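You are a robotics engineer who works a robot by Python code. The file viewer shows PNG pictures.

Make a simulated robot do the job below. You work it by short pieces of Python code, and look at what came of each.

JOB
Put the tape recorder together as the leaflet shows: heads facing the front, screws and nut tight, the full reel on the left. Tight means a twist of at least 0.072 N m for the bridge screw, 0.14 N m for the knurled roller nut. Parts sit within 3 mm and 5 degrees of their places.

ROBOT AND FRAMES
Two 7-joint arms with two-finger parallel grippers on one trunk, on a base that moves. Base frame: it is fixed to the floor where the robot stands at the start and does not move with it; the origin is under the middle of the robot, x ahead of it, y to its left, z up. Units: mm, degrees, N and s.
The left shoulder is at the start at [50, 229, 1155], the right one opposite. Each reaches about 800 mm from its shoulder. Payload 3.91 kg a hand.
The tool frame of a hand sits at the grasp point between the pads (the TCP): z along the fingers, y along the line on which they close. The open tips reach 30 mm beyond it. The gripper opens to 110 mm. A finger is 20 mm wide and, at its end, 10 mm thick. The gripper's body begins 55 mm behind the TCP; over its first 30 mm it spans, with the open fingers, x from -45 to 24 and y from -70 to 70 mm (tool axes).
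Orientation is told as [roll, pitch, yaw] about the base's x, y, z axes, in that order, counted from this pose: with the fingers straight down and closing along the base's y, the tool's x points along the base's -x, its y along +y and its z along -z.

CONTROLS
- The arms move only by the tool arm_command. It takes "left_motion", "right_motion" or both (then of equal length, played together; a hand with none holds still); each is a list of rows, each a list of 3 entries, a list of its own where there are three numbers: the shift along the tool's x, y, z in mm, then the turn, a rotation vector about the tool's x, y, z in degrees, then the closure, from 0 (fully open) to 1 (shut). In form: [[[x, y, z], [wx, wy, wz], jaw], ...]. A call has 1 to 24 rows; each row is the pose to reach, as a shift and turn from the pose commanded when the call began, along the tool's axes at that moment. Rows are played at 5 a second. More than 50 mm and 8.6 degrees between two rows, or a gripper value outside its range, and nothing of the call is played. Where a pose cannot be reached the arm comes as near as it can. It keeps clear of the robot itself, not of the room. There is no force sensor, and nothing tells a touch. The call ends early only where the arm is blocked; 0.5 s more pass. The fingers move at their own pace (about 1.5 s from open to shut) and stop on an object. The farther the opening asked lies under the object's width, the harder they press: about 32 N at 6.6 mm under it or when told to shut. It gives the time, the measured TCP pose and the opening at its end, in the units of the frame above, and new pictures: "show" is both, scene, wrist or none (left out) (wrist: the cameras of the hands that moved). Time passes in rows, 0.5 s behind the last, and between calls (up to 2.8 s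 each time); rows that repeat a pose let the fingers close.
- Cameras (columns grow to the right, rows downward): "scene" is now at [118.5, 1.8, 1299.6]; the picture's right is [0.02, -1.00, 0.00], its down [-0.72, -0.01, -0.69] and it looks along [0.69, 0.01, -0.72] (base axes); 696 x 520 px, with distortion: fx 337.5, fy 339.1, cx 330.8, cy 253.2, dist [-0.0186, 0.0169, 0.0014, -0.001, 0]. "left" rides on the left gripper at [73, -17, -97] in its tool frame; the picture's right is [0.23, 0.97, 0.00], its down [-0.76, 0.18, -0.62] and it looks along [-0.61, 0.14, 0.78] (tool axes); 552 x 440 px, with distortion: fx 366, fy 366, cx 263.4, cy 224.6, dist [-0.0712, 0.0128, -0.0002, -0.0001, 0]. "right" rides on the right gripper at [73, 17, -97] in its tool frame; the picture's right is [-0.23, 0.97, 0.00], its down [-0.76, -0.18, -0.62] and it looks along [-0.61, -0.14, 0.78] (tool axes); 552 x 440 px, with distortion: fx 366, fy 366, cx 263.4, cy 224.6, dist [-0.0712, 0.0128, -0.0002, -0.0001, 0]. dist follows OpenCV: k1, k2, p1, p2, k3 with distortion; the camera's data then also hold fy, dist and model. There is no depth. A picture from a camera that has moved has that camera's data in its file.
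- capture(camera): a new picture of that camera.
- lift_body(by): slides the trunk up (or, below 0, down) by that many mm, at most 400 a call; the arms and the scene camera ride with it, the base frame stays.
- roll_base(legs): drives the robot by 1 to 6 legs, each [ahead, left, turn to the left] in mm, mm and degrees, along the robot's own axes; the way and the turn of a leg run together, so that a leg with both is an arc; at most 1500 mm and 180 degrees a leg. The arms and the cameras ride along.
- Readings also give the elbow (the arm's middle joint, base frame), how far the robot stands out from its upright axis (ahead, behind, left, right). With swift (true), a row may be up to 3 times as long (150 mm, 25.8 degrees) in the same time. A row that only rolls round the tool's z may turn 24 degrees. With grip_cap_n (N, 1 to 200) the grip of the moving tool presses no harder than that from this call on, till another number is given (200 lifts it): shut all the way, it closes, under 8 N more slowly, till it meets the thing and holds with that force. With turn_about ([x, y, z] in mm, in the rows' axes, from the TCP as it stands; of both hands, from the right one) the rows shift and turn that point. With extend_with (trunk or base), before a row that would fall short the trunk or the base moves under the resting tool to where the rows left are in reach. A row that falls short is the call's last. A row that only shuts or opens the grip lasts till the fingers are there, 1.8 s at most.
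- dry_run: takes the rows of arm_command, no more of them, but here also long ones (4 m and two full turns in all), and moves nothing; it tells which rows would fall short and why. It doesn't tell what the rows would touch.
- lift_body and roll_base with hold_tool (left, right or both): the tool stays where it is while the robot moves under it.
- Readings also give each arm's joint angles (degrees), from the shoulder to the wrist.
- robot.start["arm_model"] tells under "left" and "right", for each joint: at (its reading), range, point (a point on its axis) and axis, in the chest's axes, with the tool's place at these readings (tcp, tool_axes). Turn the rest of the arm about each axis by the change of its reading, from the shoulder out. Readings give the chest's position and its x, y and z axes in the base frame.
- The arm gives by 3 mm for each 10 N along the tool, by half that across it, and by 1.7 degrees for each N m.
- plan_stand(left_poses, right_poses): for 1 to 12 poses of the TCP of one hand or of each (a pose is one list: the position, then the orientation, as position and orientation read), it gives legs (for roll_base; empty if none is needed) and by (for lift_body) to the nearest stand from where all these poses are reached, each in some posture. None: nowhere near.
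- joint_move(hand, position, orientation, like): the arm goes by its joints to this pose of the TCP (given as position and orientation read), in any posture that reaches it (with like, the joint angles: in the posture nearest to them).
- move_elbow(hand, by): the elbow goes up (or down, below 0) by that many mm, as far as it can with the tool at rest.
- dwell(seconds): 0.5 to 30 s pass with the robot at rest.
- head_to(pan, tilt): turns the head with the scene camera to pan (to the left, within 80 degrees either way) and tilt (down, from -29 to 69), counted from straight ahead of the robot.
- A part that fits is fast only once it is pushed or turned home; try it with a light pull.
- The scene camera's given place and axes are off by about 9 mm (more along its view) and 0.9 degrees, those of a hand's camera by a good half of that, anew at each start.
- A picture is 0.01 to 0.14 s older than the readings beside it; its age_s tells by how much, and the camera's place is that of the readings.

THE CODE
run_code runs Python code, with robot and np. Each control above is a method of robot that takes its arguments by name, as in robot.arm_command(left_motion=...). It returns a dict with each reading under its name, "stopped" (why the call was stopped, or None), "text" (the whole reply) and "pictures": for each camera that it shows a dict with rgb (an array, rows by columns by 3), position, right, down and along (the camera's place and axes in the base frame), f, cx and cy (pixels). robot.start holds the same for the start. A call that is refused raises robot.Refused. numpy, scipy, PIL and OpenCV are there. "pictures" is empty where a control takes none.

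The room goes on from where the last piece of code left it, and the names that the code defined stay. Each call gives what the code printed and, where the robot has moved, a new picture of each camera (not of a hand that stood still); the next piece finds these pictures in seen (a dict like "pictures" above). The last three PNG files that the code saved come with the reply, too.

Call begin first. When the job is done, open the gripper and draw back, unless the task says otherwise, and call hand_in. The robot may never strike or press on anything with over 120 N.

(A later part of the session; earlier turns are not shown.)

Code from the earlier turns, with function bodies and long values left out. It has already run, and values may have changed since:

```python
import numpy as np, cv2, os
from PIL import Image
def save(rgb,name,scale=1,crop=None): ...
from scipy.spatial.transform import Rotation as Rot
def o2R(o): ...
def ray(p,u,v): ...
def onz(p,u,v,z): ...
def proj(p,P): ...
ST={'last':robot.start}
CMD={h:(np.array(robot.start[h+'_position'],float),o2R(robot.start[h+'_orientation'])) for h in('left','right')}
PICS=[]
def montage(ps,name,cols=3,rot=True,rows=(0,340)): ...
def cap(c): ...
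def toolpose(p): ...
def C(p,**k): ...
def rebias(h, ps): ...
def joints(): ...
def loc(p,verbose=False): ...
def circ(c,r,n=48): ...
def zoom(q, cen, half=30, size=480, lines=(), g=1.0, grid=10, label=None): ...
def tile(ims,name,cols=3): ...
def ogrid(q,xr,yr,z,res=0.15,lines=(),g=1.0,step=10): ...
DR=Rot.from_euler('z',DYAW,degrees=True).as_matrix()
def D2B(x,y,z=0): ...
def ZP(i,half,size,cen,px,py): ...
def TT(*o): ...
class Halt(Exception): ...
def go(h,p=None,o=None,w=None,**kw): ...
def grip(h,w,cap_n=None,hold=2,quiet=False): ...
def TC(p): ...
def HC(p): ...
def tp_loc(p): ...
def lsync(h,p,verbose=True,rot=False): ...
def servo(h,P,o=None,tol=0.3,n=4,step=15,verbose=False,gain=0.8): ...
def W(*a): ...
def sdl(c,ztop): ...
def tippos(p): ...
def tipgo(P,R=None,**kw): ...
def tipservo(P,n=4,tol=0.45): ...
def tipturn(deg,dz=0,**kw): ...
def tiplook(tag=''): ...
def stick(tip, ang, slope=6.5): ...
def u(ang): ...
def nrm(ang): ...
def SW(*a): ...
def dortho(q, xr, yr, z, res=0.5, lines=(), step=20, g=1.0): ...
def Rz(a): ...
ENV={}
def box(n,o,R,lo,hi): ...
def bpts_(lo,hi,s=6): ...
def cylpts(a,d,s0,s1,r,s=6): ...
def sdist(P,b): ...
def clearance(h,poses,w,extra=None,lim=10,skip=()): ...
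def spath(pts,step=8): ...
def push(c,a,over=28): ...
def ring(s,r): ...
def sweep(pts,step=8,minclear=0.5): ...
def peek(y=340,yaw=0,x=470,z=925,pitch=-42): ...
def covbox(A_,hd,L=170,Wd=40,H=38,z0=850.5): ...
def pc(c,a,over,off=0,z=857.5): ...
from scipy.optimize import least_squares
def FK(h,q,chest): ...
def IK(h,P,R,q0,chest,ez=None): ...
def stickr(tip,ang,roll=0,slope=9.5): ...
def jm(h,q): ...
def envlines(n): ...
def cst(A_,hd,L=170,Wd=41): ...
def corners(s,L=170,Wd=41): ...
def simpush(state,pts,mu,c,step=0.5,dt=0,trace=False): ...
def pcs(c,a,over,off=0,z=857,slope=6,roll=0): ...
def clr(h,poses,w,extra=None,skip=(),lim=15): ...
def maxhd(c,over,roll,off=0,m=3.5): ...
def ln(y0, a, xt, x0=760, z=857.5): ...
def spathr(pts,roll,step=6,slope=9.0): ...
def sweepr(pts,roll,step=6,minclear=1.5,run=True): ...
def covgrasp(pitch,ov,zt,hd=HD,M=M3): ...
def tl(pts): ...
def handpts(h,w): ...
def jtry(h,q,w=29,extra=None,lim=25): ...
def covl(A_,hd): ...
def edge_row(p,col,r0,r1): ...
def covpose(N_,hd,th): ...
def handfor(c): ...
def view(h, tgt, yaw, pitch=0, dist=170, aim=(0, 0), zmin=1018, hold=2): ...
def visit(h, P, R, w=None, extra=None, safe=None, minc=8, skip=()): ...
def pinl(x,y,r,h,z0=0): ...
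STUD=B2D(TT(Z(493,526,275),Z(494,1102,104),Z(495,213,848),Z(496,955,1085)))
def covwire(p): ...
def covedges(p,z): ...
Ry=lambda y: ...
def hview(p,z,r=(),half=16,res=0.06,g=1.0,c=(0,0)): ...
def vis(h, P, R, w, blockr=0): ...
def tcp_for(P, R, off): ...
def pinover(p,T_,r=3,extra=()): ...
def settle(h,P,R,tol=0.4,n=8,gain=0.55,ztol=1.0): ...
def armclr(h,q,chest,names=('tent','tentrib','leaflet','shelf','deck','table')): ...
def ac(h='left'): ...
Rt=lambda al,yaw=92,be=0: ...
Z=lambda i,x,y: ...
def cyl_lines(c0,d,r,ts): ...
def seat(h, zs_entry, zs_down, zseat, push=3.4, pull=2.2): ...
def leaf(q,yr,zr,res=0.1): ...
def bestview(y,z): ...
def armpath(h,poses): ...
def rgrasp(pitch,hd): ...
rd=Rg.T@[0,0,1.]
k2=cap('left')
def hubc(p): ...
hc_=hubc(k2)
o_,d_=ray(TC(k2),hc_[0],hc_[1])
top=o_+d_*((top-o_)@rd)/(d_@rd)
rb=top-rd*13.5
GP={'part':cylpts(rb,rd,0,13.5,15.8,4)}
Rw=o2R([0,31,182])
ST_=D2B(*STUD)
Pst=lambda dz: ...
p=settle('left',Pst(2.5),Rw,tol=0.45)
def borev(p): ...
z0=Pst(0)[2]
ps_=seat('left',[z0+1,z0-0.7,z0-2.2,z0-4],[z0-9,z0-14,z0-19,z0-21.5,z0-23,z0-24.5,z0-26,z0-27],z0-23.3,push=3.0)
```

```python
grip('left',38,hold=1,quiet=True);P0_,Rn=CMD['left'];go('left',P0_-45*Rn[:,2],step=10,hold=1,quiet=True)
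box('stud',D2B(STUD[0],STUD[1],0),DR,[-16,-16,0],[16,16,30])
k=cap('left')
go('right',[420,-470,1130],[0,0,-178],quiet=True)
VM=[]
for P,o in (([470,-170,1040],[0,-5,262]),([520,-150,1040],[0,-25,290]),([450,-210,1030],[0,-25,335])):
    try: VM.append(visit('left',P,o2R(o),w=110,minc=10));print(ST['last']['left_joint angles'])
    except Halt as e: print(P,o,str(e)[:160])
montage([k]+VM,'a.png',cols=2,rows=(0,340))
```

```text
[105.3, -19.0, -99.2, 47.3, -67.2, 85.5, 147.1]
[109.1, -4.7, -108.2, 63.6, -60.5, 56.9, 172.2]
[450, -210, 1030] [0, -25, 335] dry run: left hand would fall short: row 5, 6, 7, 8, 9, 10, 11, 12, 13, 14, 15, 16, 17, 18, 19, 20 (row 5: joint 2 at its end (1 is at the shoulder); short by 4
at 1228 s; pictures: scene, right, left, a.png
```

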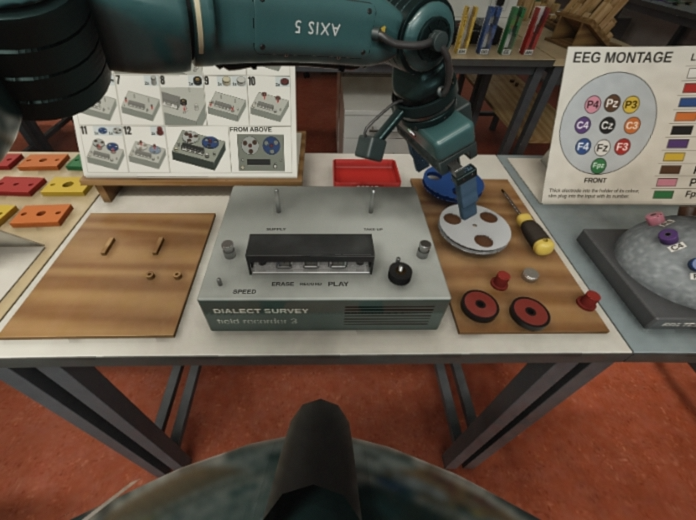

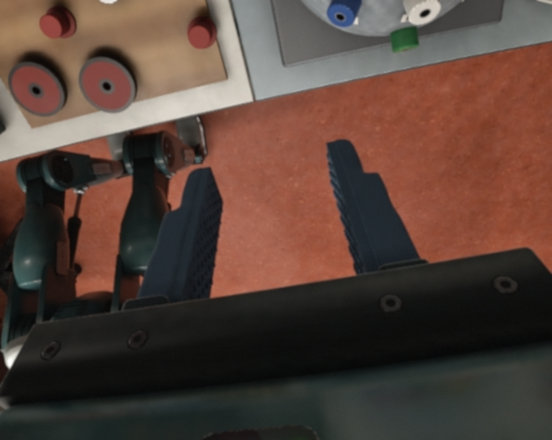

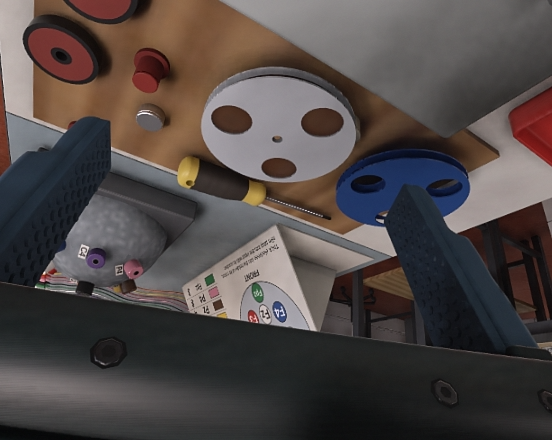

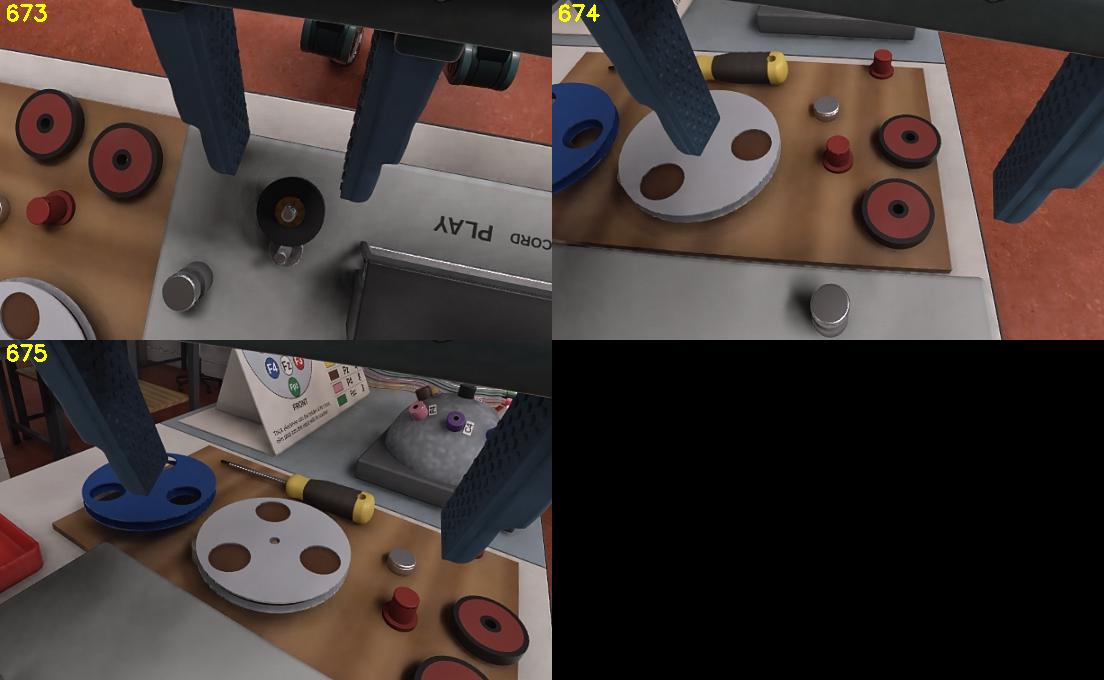

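```python
ims=[zoom(C(PICS[674]),(230,170),half=170,size=850,g=0.7,grid=50),zoom(C(PICS[675]),(190,110),half=170,size=850,g=0.7,grid=50)]
Image.fromarray(np.hstack(ims)).save('a.png')
ims=[zoom(C(PICS[674]),(420,190),half=130,size=780,g=0.6,grid=50),zoom(C(PICS[675]),(350,150),half=150,size=780,g=0.6,grid=50)]
Image.fromarray(np.hstack(ims)).save('b.png')
Image.fromarray(zoom(C(PICS[673]),(470,170),half=85,size=680,g=0.7,grid=50)).save('c.png')
```

```text
at 1228 s; pictures: a.png, b.png, c.png
```

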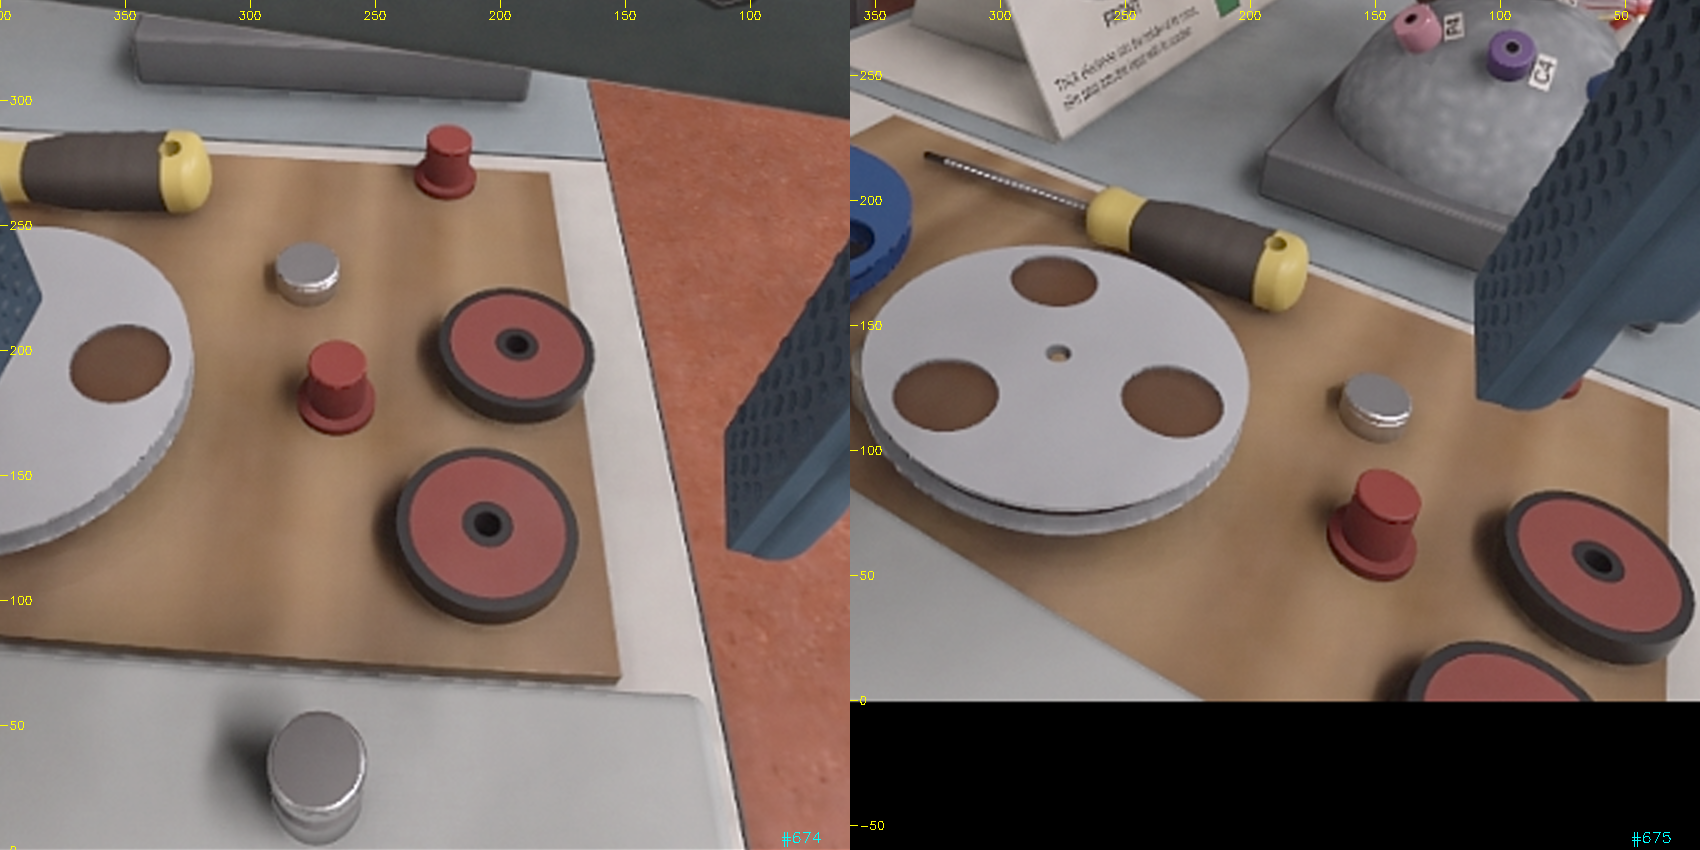

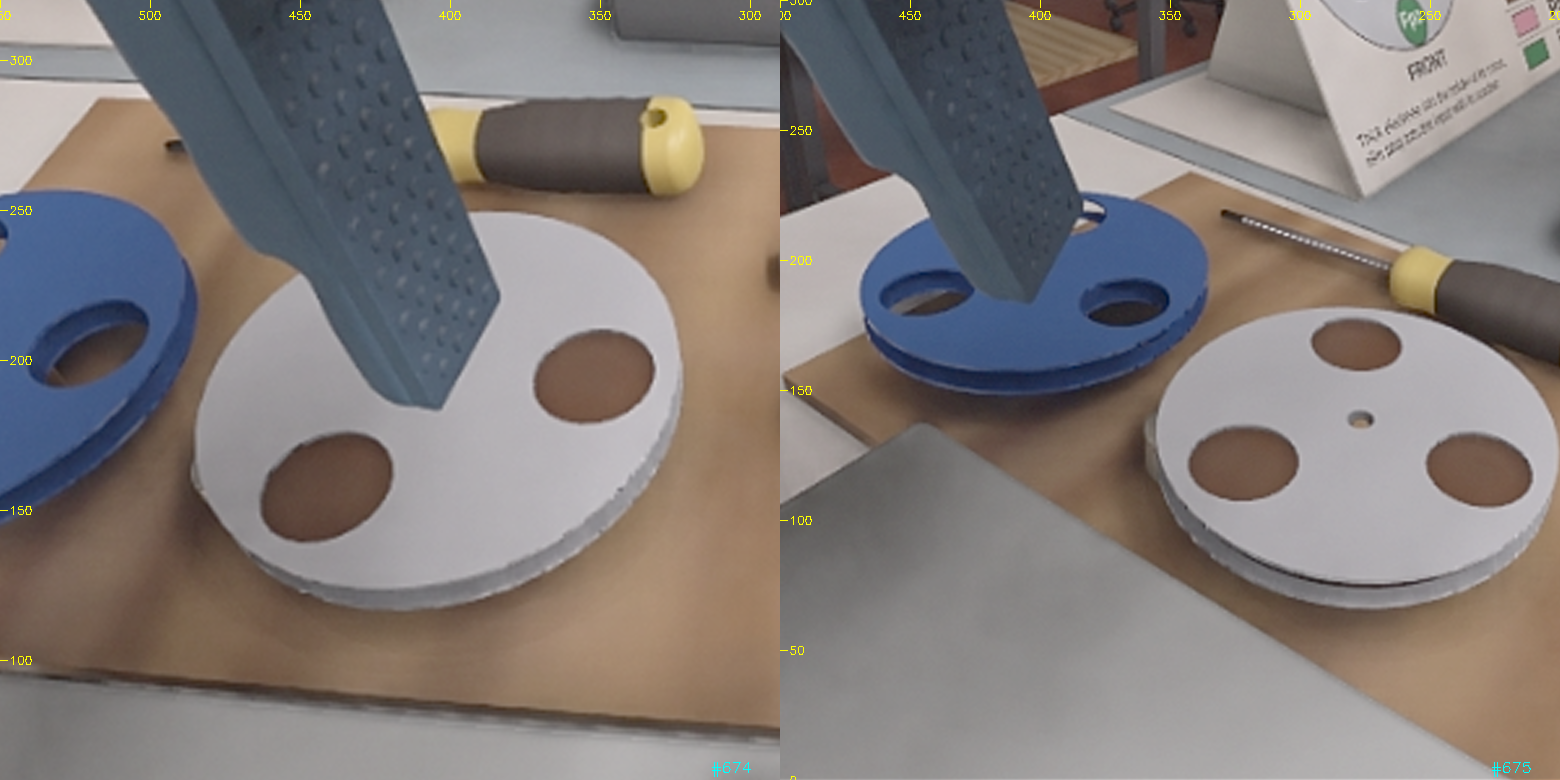

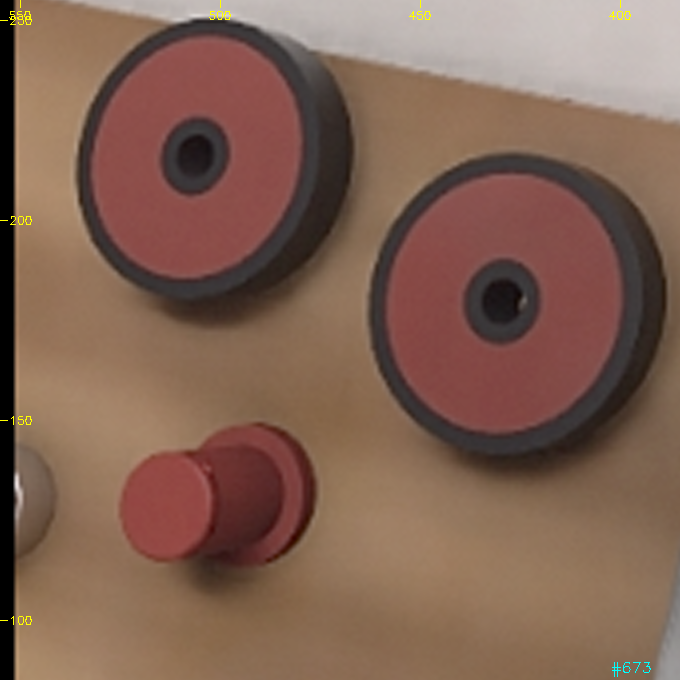

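```python
Za=lambda x,y:ZP(674,170,850,(230,170),x,y);Zb=lambda x,y:ZP(675,170,850,(190,110),x,y);Zc=lambda x,y:ZP(673,85,680,(470,170),x,y)
Zd=lambda x,y:ZP(674,130,780,(420,190),x,y);Ze=lambda x,y:ZP(675,150,780,(350,150),x,y)
PLA=TT(Za(487,524),Zc(502,301));PLB=TT(Za(516,344),Zb(1598,561),Zc(195,156));RT1=TT(Za(337,361),Zb(1388,494),Zc(165,505));NUT=TT(Za(308,262),Zb(1376,394))
print('ret2',onz(*Za(449,139),RT1[2]))
h1=TT(Zd(594,376),Ze(1479,469));h2=TT(Zd(326,487),Ze(1243,463));zf=(h1[2]+h2[2])/2
h3=onz(*Ze(1356,344),zf);FR=onz(*Ze(1360,419),zf);print('h3',h3,'centre',FR,'mean of holes',(h1+h2+h3)/3)
b1=TT(Zd(88,343),Ze(1124,303))
print('sign',onz(*Zb(1060,140),851),onz(*Ze(1108,108),851),'phantom',onz(*Zb(1260,195),851),onz(*Za(528,100),851),'mat',onz(*Za(620,678),857.5),onz(*Za(550,174),857.5),onz(*Ze(1193,173),857.5),onz(*Ze(783,374),857.5))
im=ogrid(C(PICS[675]),(510,810),(-350,-190),zf,res=0.3,step=20);Image.fromarray(im).save('a.png')
```

```text
[ 428.14 -232.47  874.08] [0.25, 0.25]
[ 416.88 -305.74  873.87] [0.35, 0.21, 0.25]
[ 479.49 -283.92  882.36] [0.19, 0.16, 0.11]
[ 496.92 -342.24  869.66] [0.78, 0.78]
ret2 [ 442.96 -410.77  882.36]
[ 546.88 -264.32  896.28] [0.06, 0.06]
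[ 603.49 -223.03  896.2 ] [0.11, 0.11]
h3 [ 610.79 -292.73  896.24] centre [ 587.53 -260.72  896.24] mean of holes [ 587.05 -260.03  896.24]
[ 692.06 -261.35  893.7 ] [0.19, 0.19]
sign [ 717.23 -462.22  851.  ] [ 908.55 -452.7   851.  ] phantom [ 600.07 -483.69  851.  ] [ 399.78 -490.1   851.  ] mat [ 387.32 -194.75  857.5 ] [ 394.07 -423.16  857.5 ] [ 796.45 -411.02  857.5 ] [ 791.06 -182.66  857.5 ]
at 1228 s; pictures: a.png
```

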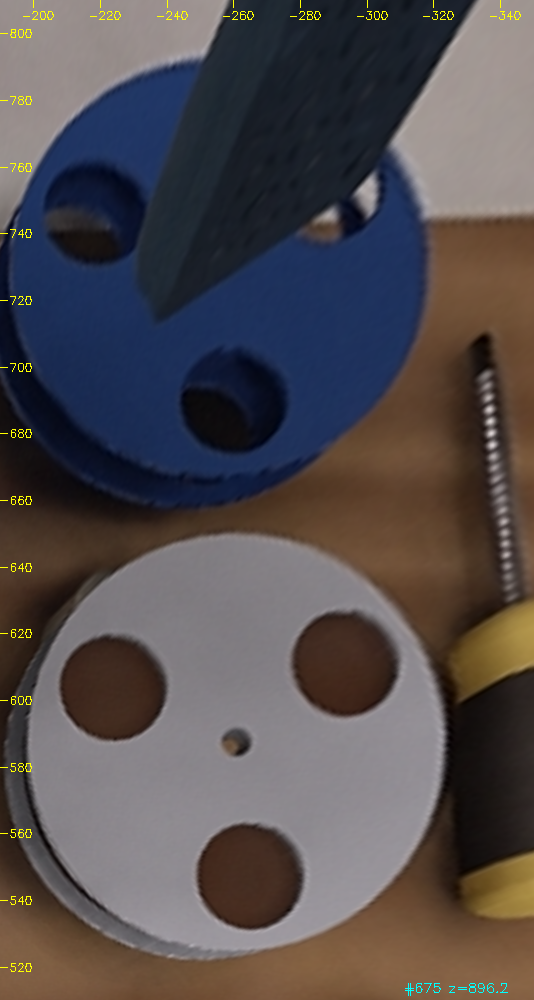

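```python
def cylbox(n,c,r,z0,z1): box(n,[c[0],c[1],0],np.eye(3),[-r,-r,z0],[r,r,z1])
def disc(n,c,r,z0,z1):
    for i in range(6): box(n+str(i),[c[0],c[1],0],Rot.from_euler('z',30*i,degrees=True).as_matrix(),[-r,-r*0.27,z0],[r,r*0.27,z1])
def undisc(n):
    for i in range(6): ENV.pop(n+str(i),None)
RT2=np.array([443,-410.8,882.4]);BR=np.array([731,-257.5,895.5])
disc('full',FR,62.5,883,896.5);disc('blue',BR,62.5,882,896.5);disc('plA',PLA,27,850,874.5);disc('plB',PLB,27,850,874.5)
cylbox('ret1',RT1,13,850,883);cylbox('ret2',RT2,13,850,883);cylbox('nut',NUT,11,850,871)
box('matR',[387.3,-194.7,0],DR,[0,-229,850],[404,0,857.6]);box('sdrv',[540,-383.7,0],DR,[0,-17,850],[106,17,888]);box('sdrv2',[540,-383.7,0],DR,[106,-4,850],[210,4,872])
box('phantom',[399,-487,0],DR,[0,-220,850],[202,2,880]);box('phantom2',[399,-487,0],DR,[8,-220,850],[194,-8,965])
e3=np.array([np.sin(np.radians(25)),0,np.cos(np.radians(25))]);box('sign',[717,-460,851],np.c_[np.cross([0,1,0],e3),[0,1,0],e3],[-6,-400,0],[60,4,320])
go('left',[480,-60,1070],[0,-5,250],quiet=True);p=visit('left',[440,250,1080],Ry(170),w=50)
VK=[]
for P,o in (([600,-330,1010],[0,20,-178]),([650,-250,985],[0,32,-178]),([590,-385,945],[0,-30,-275]),([600,-370,950],[0,-35,-250])):
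    try: VK.append(visit('right',P,o2R(o),w=110,minc=10));print(ST['last']['right_joint angles'])
    except Halt as e: print(P,o,str(e)[:160])
montage(VK,'a.png',cols=2,rows=(0,340))
```

```text
[93.6, 50.3, -89.6, 78.2, -97.3, 75.8, 26.8]
[89.1, 40.8, -90.4, 77.4, -110.0, 63.1, 39.5]
[590, -385, 945] [0, -30, -275] clearance (5.9, ('cam', 'phantom2'))
[600, -370, 950] [0, -35, -250] dry run: right hand would fall short: row 11, 12, 13, 14, 15, 16 (row 11: the arm is stretched; short by 9.0 mm and 6.0 degrees; no clear posture reaches the la
at 1236 s; pictures: scene, right, left, a.png
```

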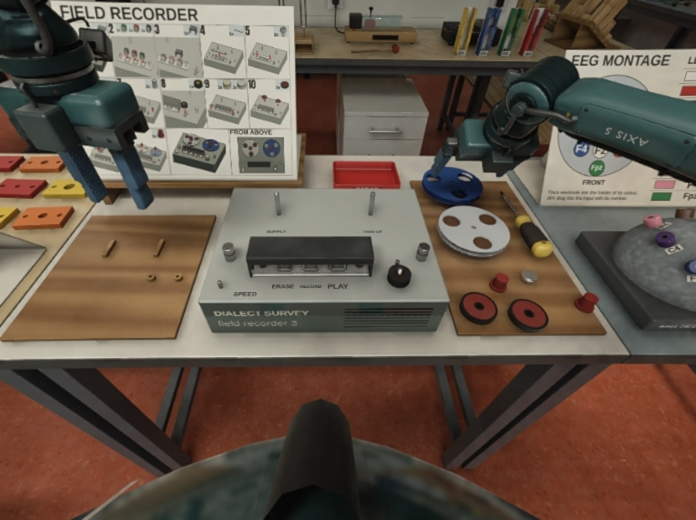

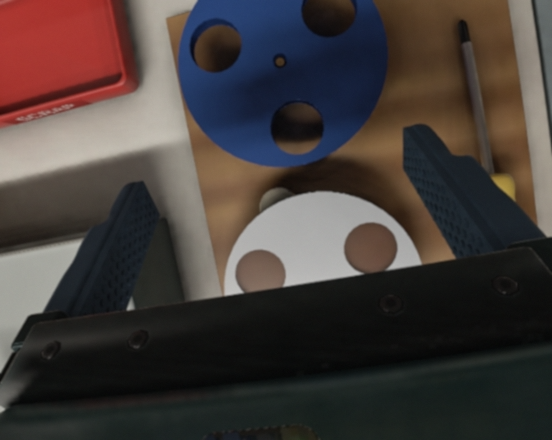

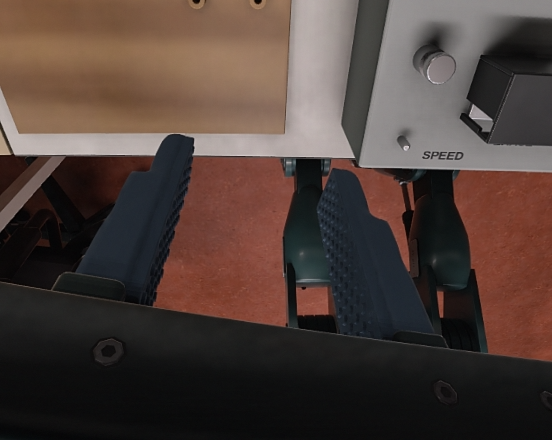

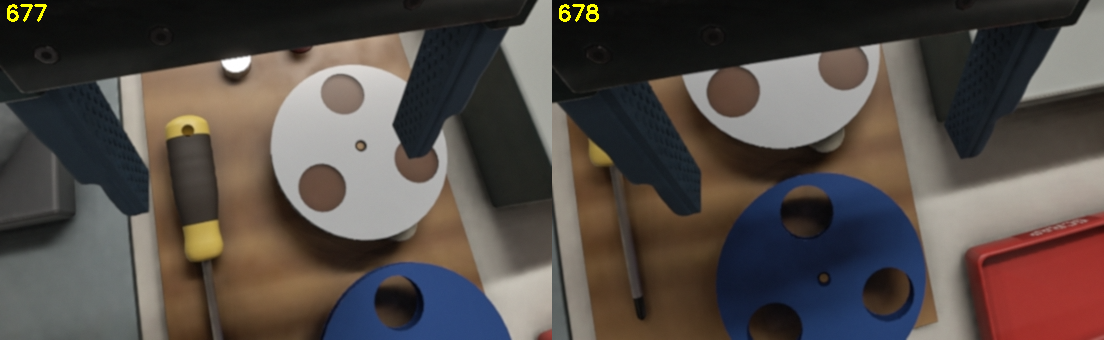

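```python
im1=ogrid(C(VK[1]),(600,680),(-280,-190),874,res=0.15,step=10,g=0.6,lines=[circ([FR[0],FR[1],896.2],62.5)])
im2=ogrid(C(VK[0]),(600,680),(-280,-190),874,res=0.15,step=10,g=0.6,lines=[circ([FR[0],FR[1],896.2],62.5)])
Image.fromarray(np.hstack([im1,im2])).save('a.png')
VL2=[]
p=visit('right',[500,-290,1040],Ry(-100),minc=10)
for P,o in (([490,-275,945],[0,-42,-5]),([478,-275,925],[0,-52,-5])):
    try: VL2.append(visit('right',P,o2R(o),w=110,minc=6));print(ST['last']['right_joint angles'],C(VL2[-1])['position'])
    except Halt as e: print(P,o,str(e)[:160])
Image.fromarray(np.hstack([zoom(C(p),[FR[0],FR[1],875],half=130,size=780,g=0.5) for p in VL2])).save('b.png')
```

```text
[90.8, 66.1, -105.7, 123.9, -140.4, 63.0, -101.6] [ 358.64 -250.87  970.71]
[83.1, 67.8, -107.6, 128.0, -162.9, 62.4, -89.2] [ 344.87 -249.75  926.88]
at 1244 s; pictures: scene, right, a.png, b.png
```

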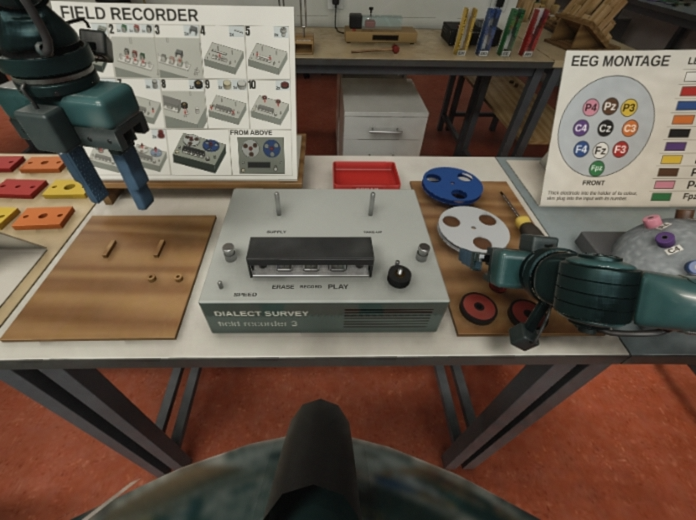

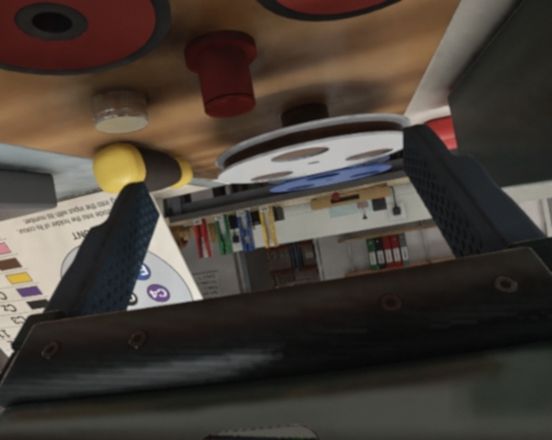

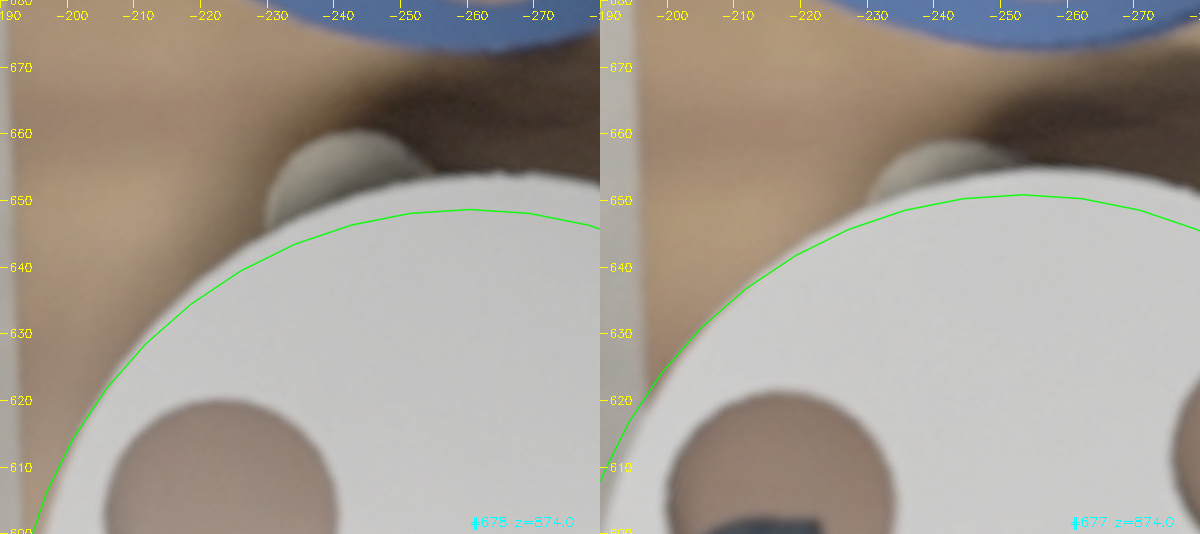

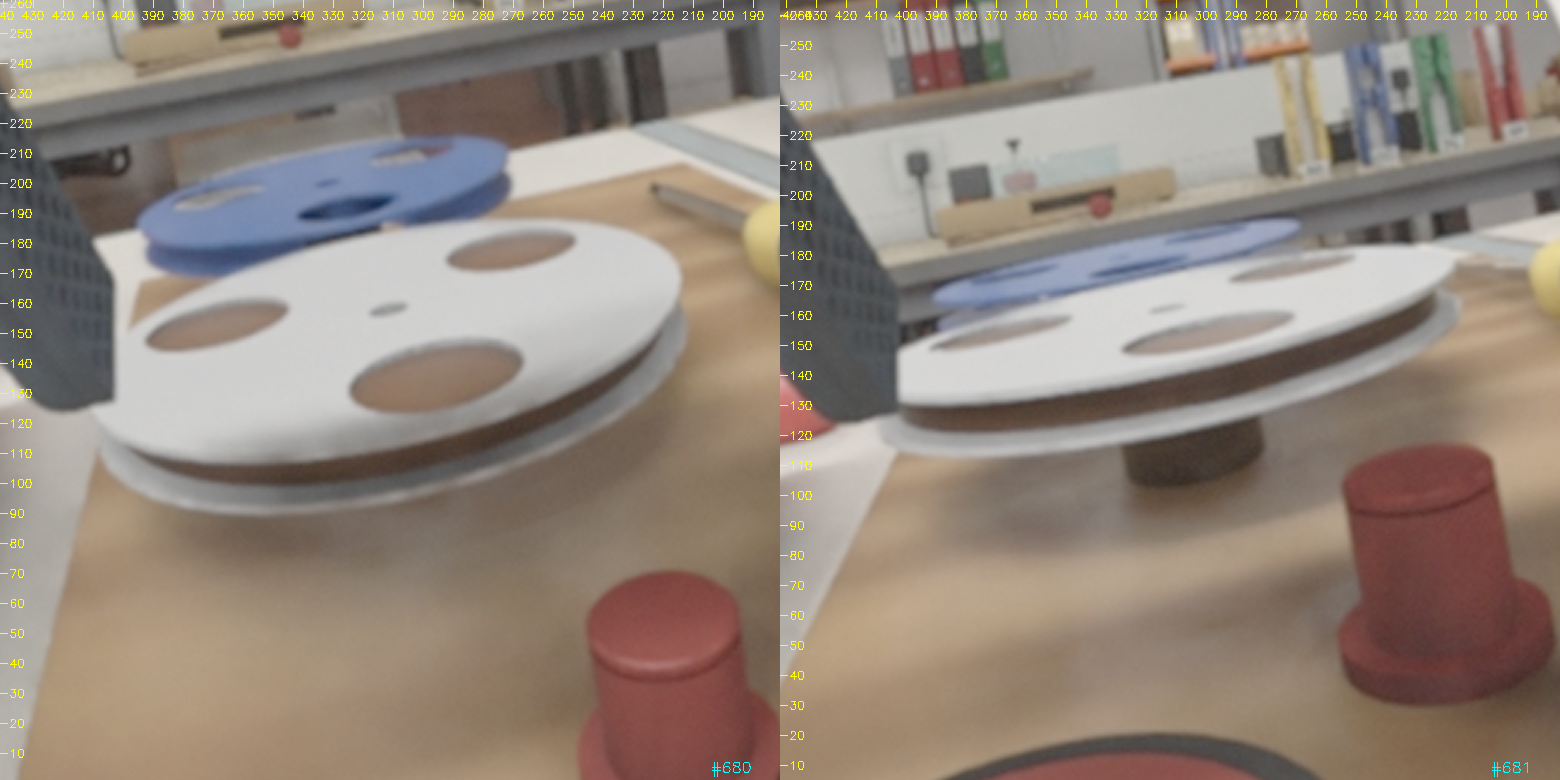

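```python
go('right',[490,-280,1000],[0,-25,-10],quiet=True)
VF=[]
for yaw in (-25,-115,-205):
    p=visit('right',[582,-275,965],Ry(yaw),w=110,minc=10);VF.append(p);print(ST['last']['right_joint angles'])
ims=[ogrid(C(p),(515,660),(-335,-190),896.2,res=0.27,step=20,g=1,lines=[circ([FR[0],FR[1],896.2],63),circ(h1,15.7),circ(h2,15.7),circ(h3,15.7),circ(FR,4)]) for p in VF];tile(ims,'a.png',cols=3)
```

```text
[93.5, 37.0, -97.4, 65.5, -85.1, 86.3, -127.0]
[96.2, 36.8, -101.6, 65.8, -82.1, 84.9, -36.9]
[99.4, 36.2, -107.4, 65.7, -78.0, 82.3, 52.5]
at 1250 s; pictures: scene, right, a.png
```

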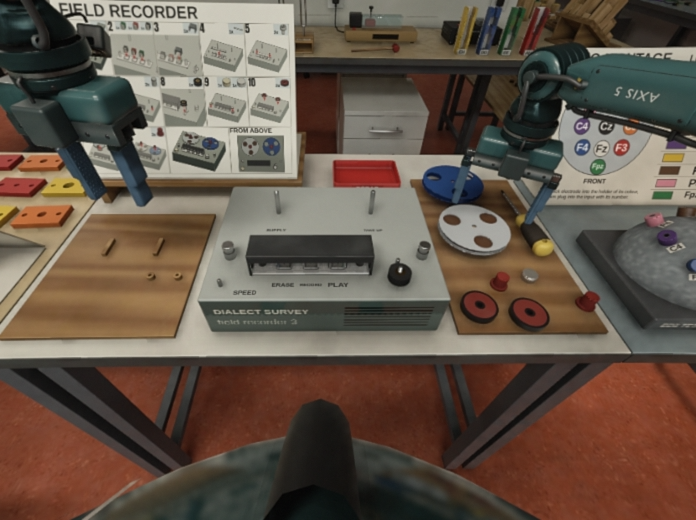

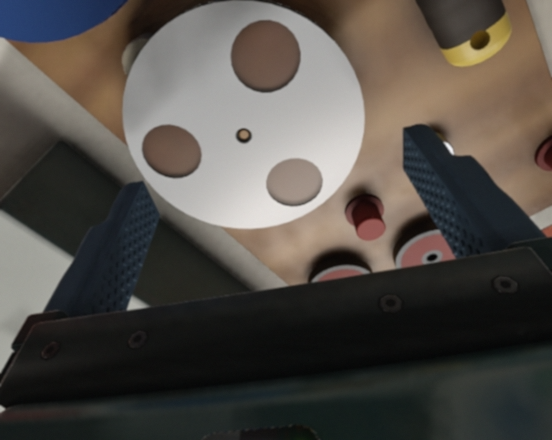

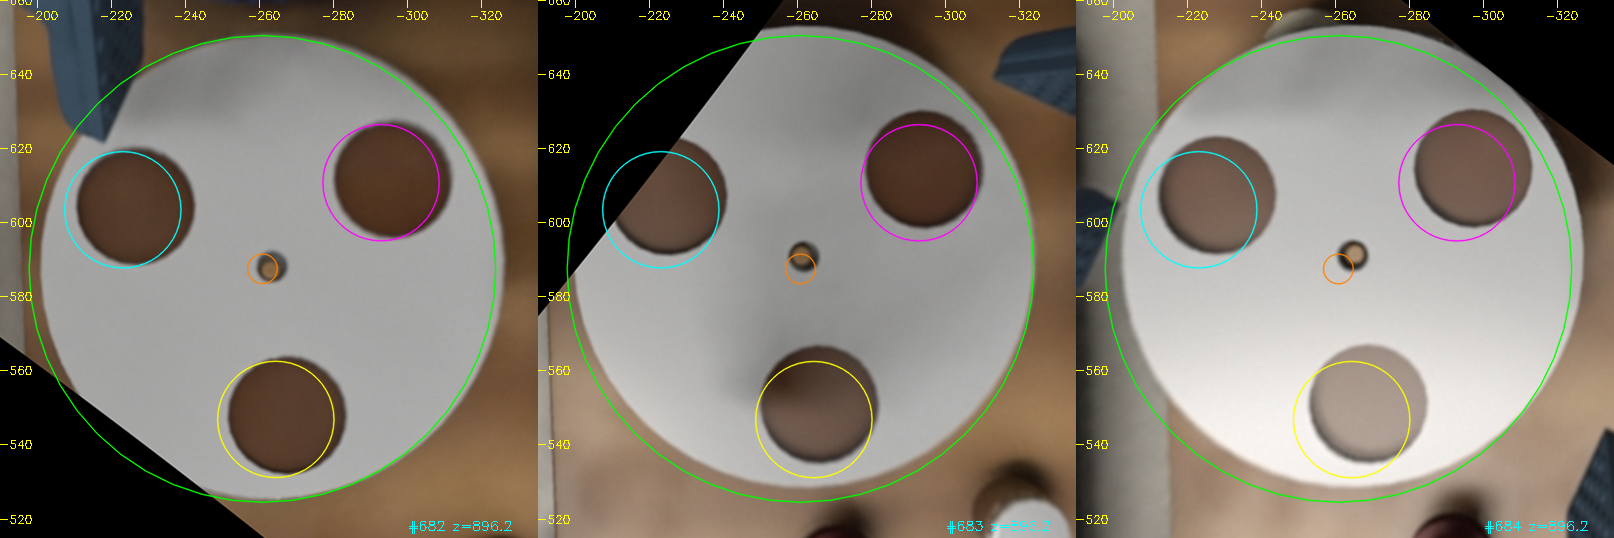

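```python
def edgepts(q,c,r,z,sr=5,n=72,sign=0,chan=None,minc=4):
    # strongest radial edge near a circle; returns pixel positions
    img=q['rgb'].astype(np.float32);img=img.mean(2) if chan is None else img@np.array(chan,np.float32);out=[]
    rr=np.arange(r-sr,r+sr,0.1)
    for t in np.linspace(0,2*np.pi,n,endpoint=False):
        P=np.c_[c[0]+rr*np.cos(t),c[1]+rr*np.sin(t),0*rr+z];uv=proj(q,P).astype(np.float32)
        if uv.min()<3 or uv[:,0].max()>548 or uv[:,1].max()>436: continue
        s=cv2.remap(img,uv[None,:,0],uv[None,:,1],cv2.INTER_CUBIC)[0];d=np.gradient(cv2.GaussianBlur(s[None],(0,0),3)[0])*10
        d=np.abs(d) if sign==0 else d*sign;i=d.argmax()
        if d[i]>minc and 3<i<len(rr)-4: out.append(uv[i])
    return np.array(out)
def fitreel(qs,c,z,ang,R_=63.5,rw=16,dw=41.5,chan=None,sg=1,its=3):
    x=np.array([c[0],c[1],z,ang,R_,rw,dw],float)
    for it in range(its):
        obs=[]
        for q in qs:
            for k in (-1,0,1,2):
                cc=x[:2] if k<0 else x[:2]+x[6]*u(x[3]+120*k)[:2]
                e=edgepts(q,cc,x[4] if k<0 else x[5],x[2],sr=5 if it==0 else 2.5,sign=-sg if k<0 else sg,chan=chan)
                if len(e)>8: obs.append((k,[ray(q,*a) for a in e]))
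        obs=[(k,np.array([o for o,d in rs]),np.array([d for o,d in rs])) for k,rs in obs]
        def f(x):
            r=[]
            for k,O,D_ in obs:
                P=O+D_*((x[2]-O[:,2])/D_[:,2])[:,None];cc=x[:2] if k<0 else x[:2]+x[6]*u(x[3]+120*k)[:2]
                r.append(np.linalg.norm(P[:,:2]-cc,axis=1)-(x[4] if k<0 else x[5]))
            return np.concatenate(r)
        s=least_squares(f,x,loss='cauchy',f_scale=0.4);x=s.x
    print('reel',np.round(x,2),'median res',np.round(np.median(np.abs(s.fun)),2),len(s.fun));return x
xf=fitreel([C(p) for p in VF],(589.8,-263.7),892.5,186)
xf2=fitreel([C(p) for p in VF+VK],xf[:2],xf[2],xf[3])
print([np.round(toolpose(p)[0]-p['cmd'][0],1) for p in VF])
def reell(x): return [circ(x[:3],x[4],96)]+[circ(np.r_[x[:2]+x[6]*u(x[3]+120*k)[:2],x[2]],x[5]) for k in range(3)]+[circ(x[:3],4)]
ims=[zoom(C(p),xf2[:3],half=140,size=560,g=0.7,lines=reell(xf2)) for p in VL2+[PICS[675]]];tile(ims,'a.png',cols=3)
```

```text
reel [ 589.74 -263.34  892.08  185.97   63.72   16.23   41.07] median res 0.2 800
reel [ 589.79 -263.29  892.2   185.88   63.73   16.24   41.08] median res 0.2 1226
[array([ 0.6, -0.4,  1.6]), array([-0.1, -0.1, -0.8]), array([ 0.5, -1. ,  0.4])]
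at 1250 s; pictures: a.png
```

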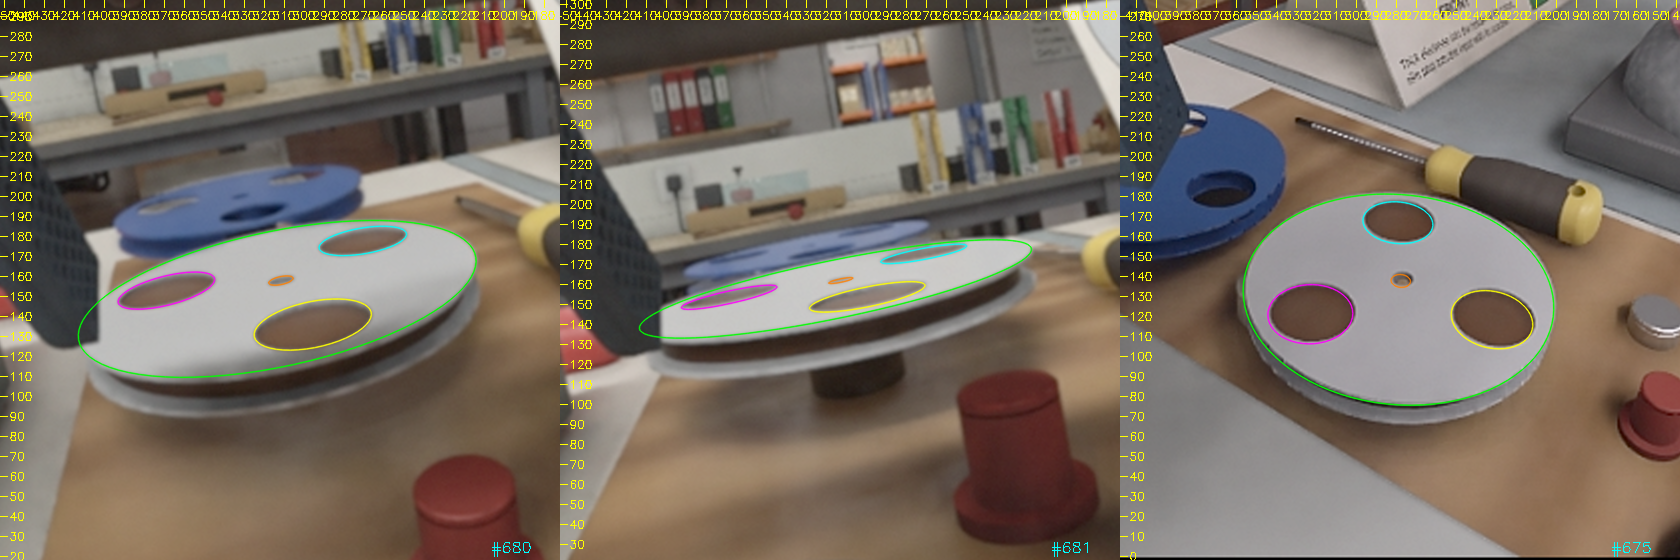

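```python
FR=xf2[:3].copy();undisc('full');disc('full',FR,63.6,880.5,892.3)
RD=dict(R=63.7,rw=16.23,dw=41.08)
def reelframe(x): return np.array(x[:3]),Rot.from_rotvec([x[3],x[4],0],degrees=True).as_matrix()@Rot.from_euler('z',x[5],degrees=True).as_matrix()
def reelcircles(x):
    c,R=reelframe(x);return [(c,R,RD['R'],-1)]+[(c+R@np.r_[RD['dw']*u(120*k)[:2],0],R,RD['rw'],1) for k in range(3)]
def reell6(x):
    th=np.linspace(0,2*np.pi,97);c0,R0_=reelframe(x)
    return [c+r*np.c_[np.cos(th),np.sin(th),0*th]@R.T for c,R,r,s in reelcircles(x)+[(c0,R0_,4,1)]]
def fingermask(p,grow=2.0):
    # pixels covered by the fingers and the gripper body
    q=TC(p);w=p['open'];m=np.zeros((440,552),np.uint8);g=grow
    for s in (1,-1):
        for lo,hi in (([-10-g,w/2-g,3],[10+g,w/2+10.5+g,30+g]),([-11-g,w/2-g,-57],[11+g,w/2+19+g,3+g])):
            c=np.array([[x,s*y,z] for x in (lo[0],hi[0]) for y in (lo[1],hi[1]) for z in (max(lo[2],-35),hi[2])]);cv2.fillConvexPoly(m,cv2.convexHull(np.round(proj(q,c)).astype(np.int32)),1)
    cv2.fillConvexPoly(m,np.array([[0,275],[552,350],[552,440],[0,440]] if p['cam']=='left' else [[0,318],[552,238],[552,440],[0,440]],np.int32),1);return m
def fitreel6(p,x0,q=None,chan=None,sg=1,sr0=4,prior=(3,3,2,3,3,4),minc=4):
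    q=HC(p) if q is None else q;x=np.array(x0,float);m=fingermask(p);img=p['rgb'].astype(np.float32);img=img.mean(2) if chan is None else img@np.array(chan,np.float32)
    for it in range(3):
        sr=sr0 if it==0 else 2;obs=[]
        for k,(c,R,r,s_) in enumerate(reelcircles(x)):
            rr=np.arange(r-sr,r+sr,0.1);rs=[]
            for t in np.linspace(0,2*np.pi,120 if k==0 else 40,endpoint=False):
                uv=proj(q,c+np.outer(rr,R@[np.cos(t),np.sin(t),0])).astype(np.float32)
                if uv.min()<3 or uv[:,0].max()>548 or uv[:,1].max()>436 or m[uv[:,1].astype(int),uv[:,0].astype(int)].any(): continue
                s=cv2.remap(img,uv[None,:,0],uv[None,:,1],cv2.INTER_CUBIC)[0];d=np.gradient(cv2.GaussianBlur(s[None],(0,0),3)[0])*10*s_*sg;i=d.argmax()
                if d[i]>minc and 3<i<len(rr)-4: rs.append(ray(q,*uv[i]))
            if len(rs)>3: obs.append((k,np.array([o for o,d in rs]),np.array([d for o,d in rs])))
        def f(x):
            cs=reelcircles(x);r=[]
            for k,O,D_ in obs:
                c,R,rad,_=cs[k];n=R[:,2];P=O+D_*(((c-O)@n)/(D_@n))[:,None];r.append(np.linalg.norm(P-c,axis=1)-rad)
            return np.r_[np.concatenate(r),0.3*(x-x0)/np.array(prior)]
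        s=least_squares(f,x,loss='cauchy',f_scale=0.3);x=s.x
    return x,round(float(np.median(np.abs(s.fun))),2),len(s.fun)
aw=xf2[3]-120;Pg=np.r_[FR[:2]-17.65*u(aw)[:2],892.2+30];Rg=Ry(aw-90);print(aw,Pg)
rebias('right',VF)
p=visit('right',Pg+[0,0,20],Rg,w=102,minc=6);ps_=[p]
for dz in (10,4):
    go('right',Pg+[0,0,dz],step=5,hold=2,quiet=True);ps_.append(cap('right'))
for k,dz in zip(ps_,(20,10,4)):
    x6,e,n=fitreel6(k,[0,17.65,-30-dz,0,0,90]);print(dz,np.round(x6,2),e,n,np.round(toolpose(k)[0]-k['cmd'][0],1),k['open'])
Image.fromarray(zoom(HC(k),(276,190),half=276,size=1104,lines=reell6(x6),grid=0)[250:950]).save('a.png')
```

```text
65.88229783210085 [ 582.58 -279.4   922.2 ]
rebias [ 0.33 -0.5   0.39] [ 0.12 -0.01  0.07]
20 [ -0.5   17.09 -48.57   0.11  -0.27  90.06] 0.09 204 [ 1.1  0.6 -0.6] 102.0
10 [  0.01  17.46 -39.86   0.09  -0.22  90.03] 0.09 205 [-0.2  0.5  0.6] 102.0
4 [  0.1   17.37 -33.06   0.14  -0.23  90.01] 0.09 204 [-0.1  0.9 -0.8] 102.0
at 1258 s; pictures: scene, right, a.png
```

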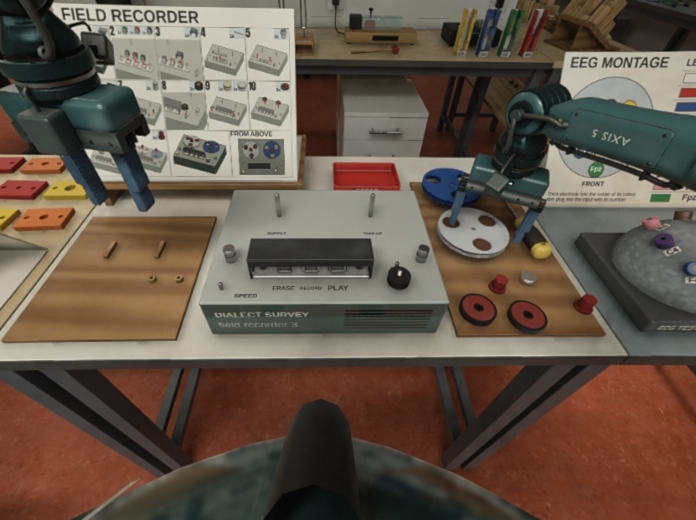

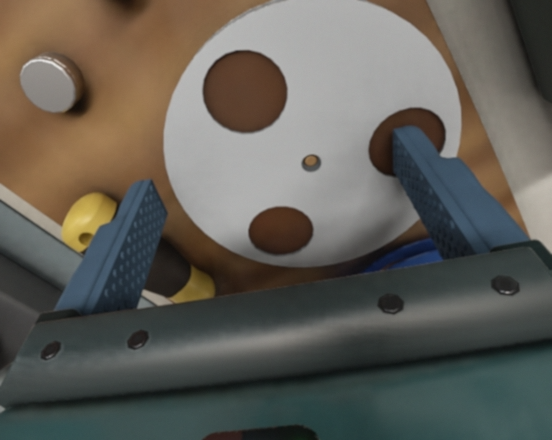

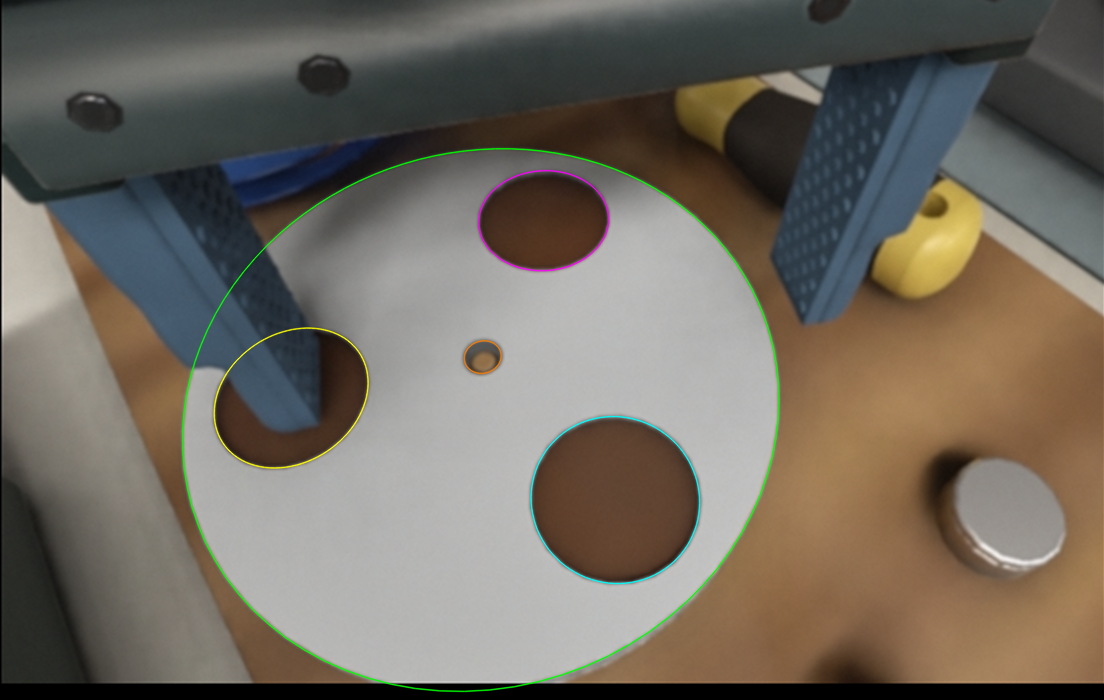

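```python
import inspect
print(list(ENV.keys()))
k=cap('right'); s=cap('scene')
save(k['rgb'],'k.png',2); save(s['rgb'],'s.png',2)
```

```text
['table', 'deck', 'spL', 'spR', 'pinL', 'pinR', 'speed', 'capstan', 'stud', 'bridge', 'shelf', 'footL', 'footR', 'leaflet', 'matL', 'railR', 'railL', 'hold1', 'hold2', 'tent', 'tentbase', 'tentrib', 'orange', 'blue0', 'blue1', 'blue2', 'blue3', 'blue4', 'blue5', 'plA0', 'plA1', 'plA2', 'plA3', 'plA4', 'plA5', 'plB0', 'plB1', 'plB2', 'plB3', 'plB4', 'plB5', 'ret1', 'ret2', 'nut', 'matR', 'sdrv', 'sdrv2', 'phantom', 'phantom2', 'sign', 'full0', 'full1', 'full2', 'full3', 'full4', 'full5']
at 1258 s; pictures: k.png, s.png
```

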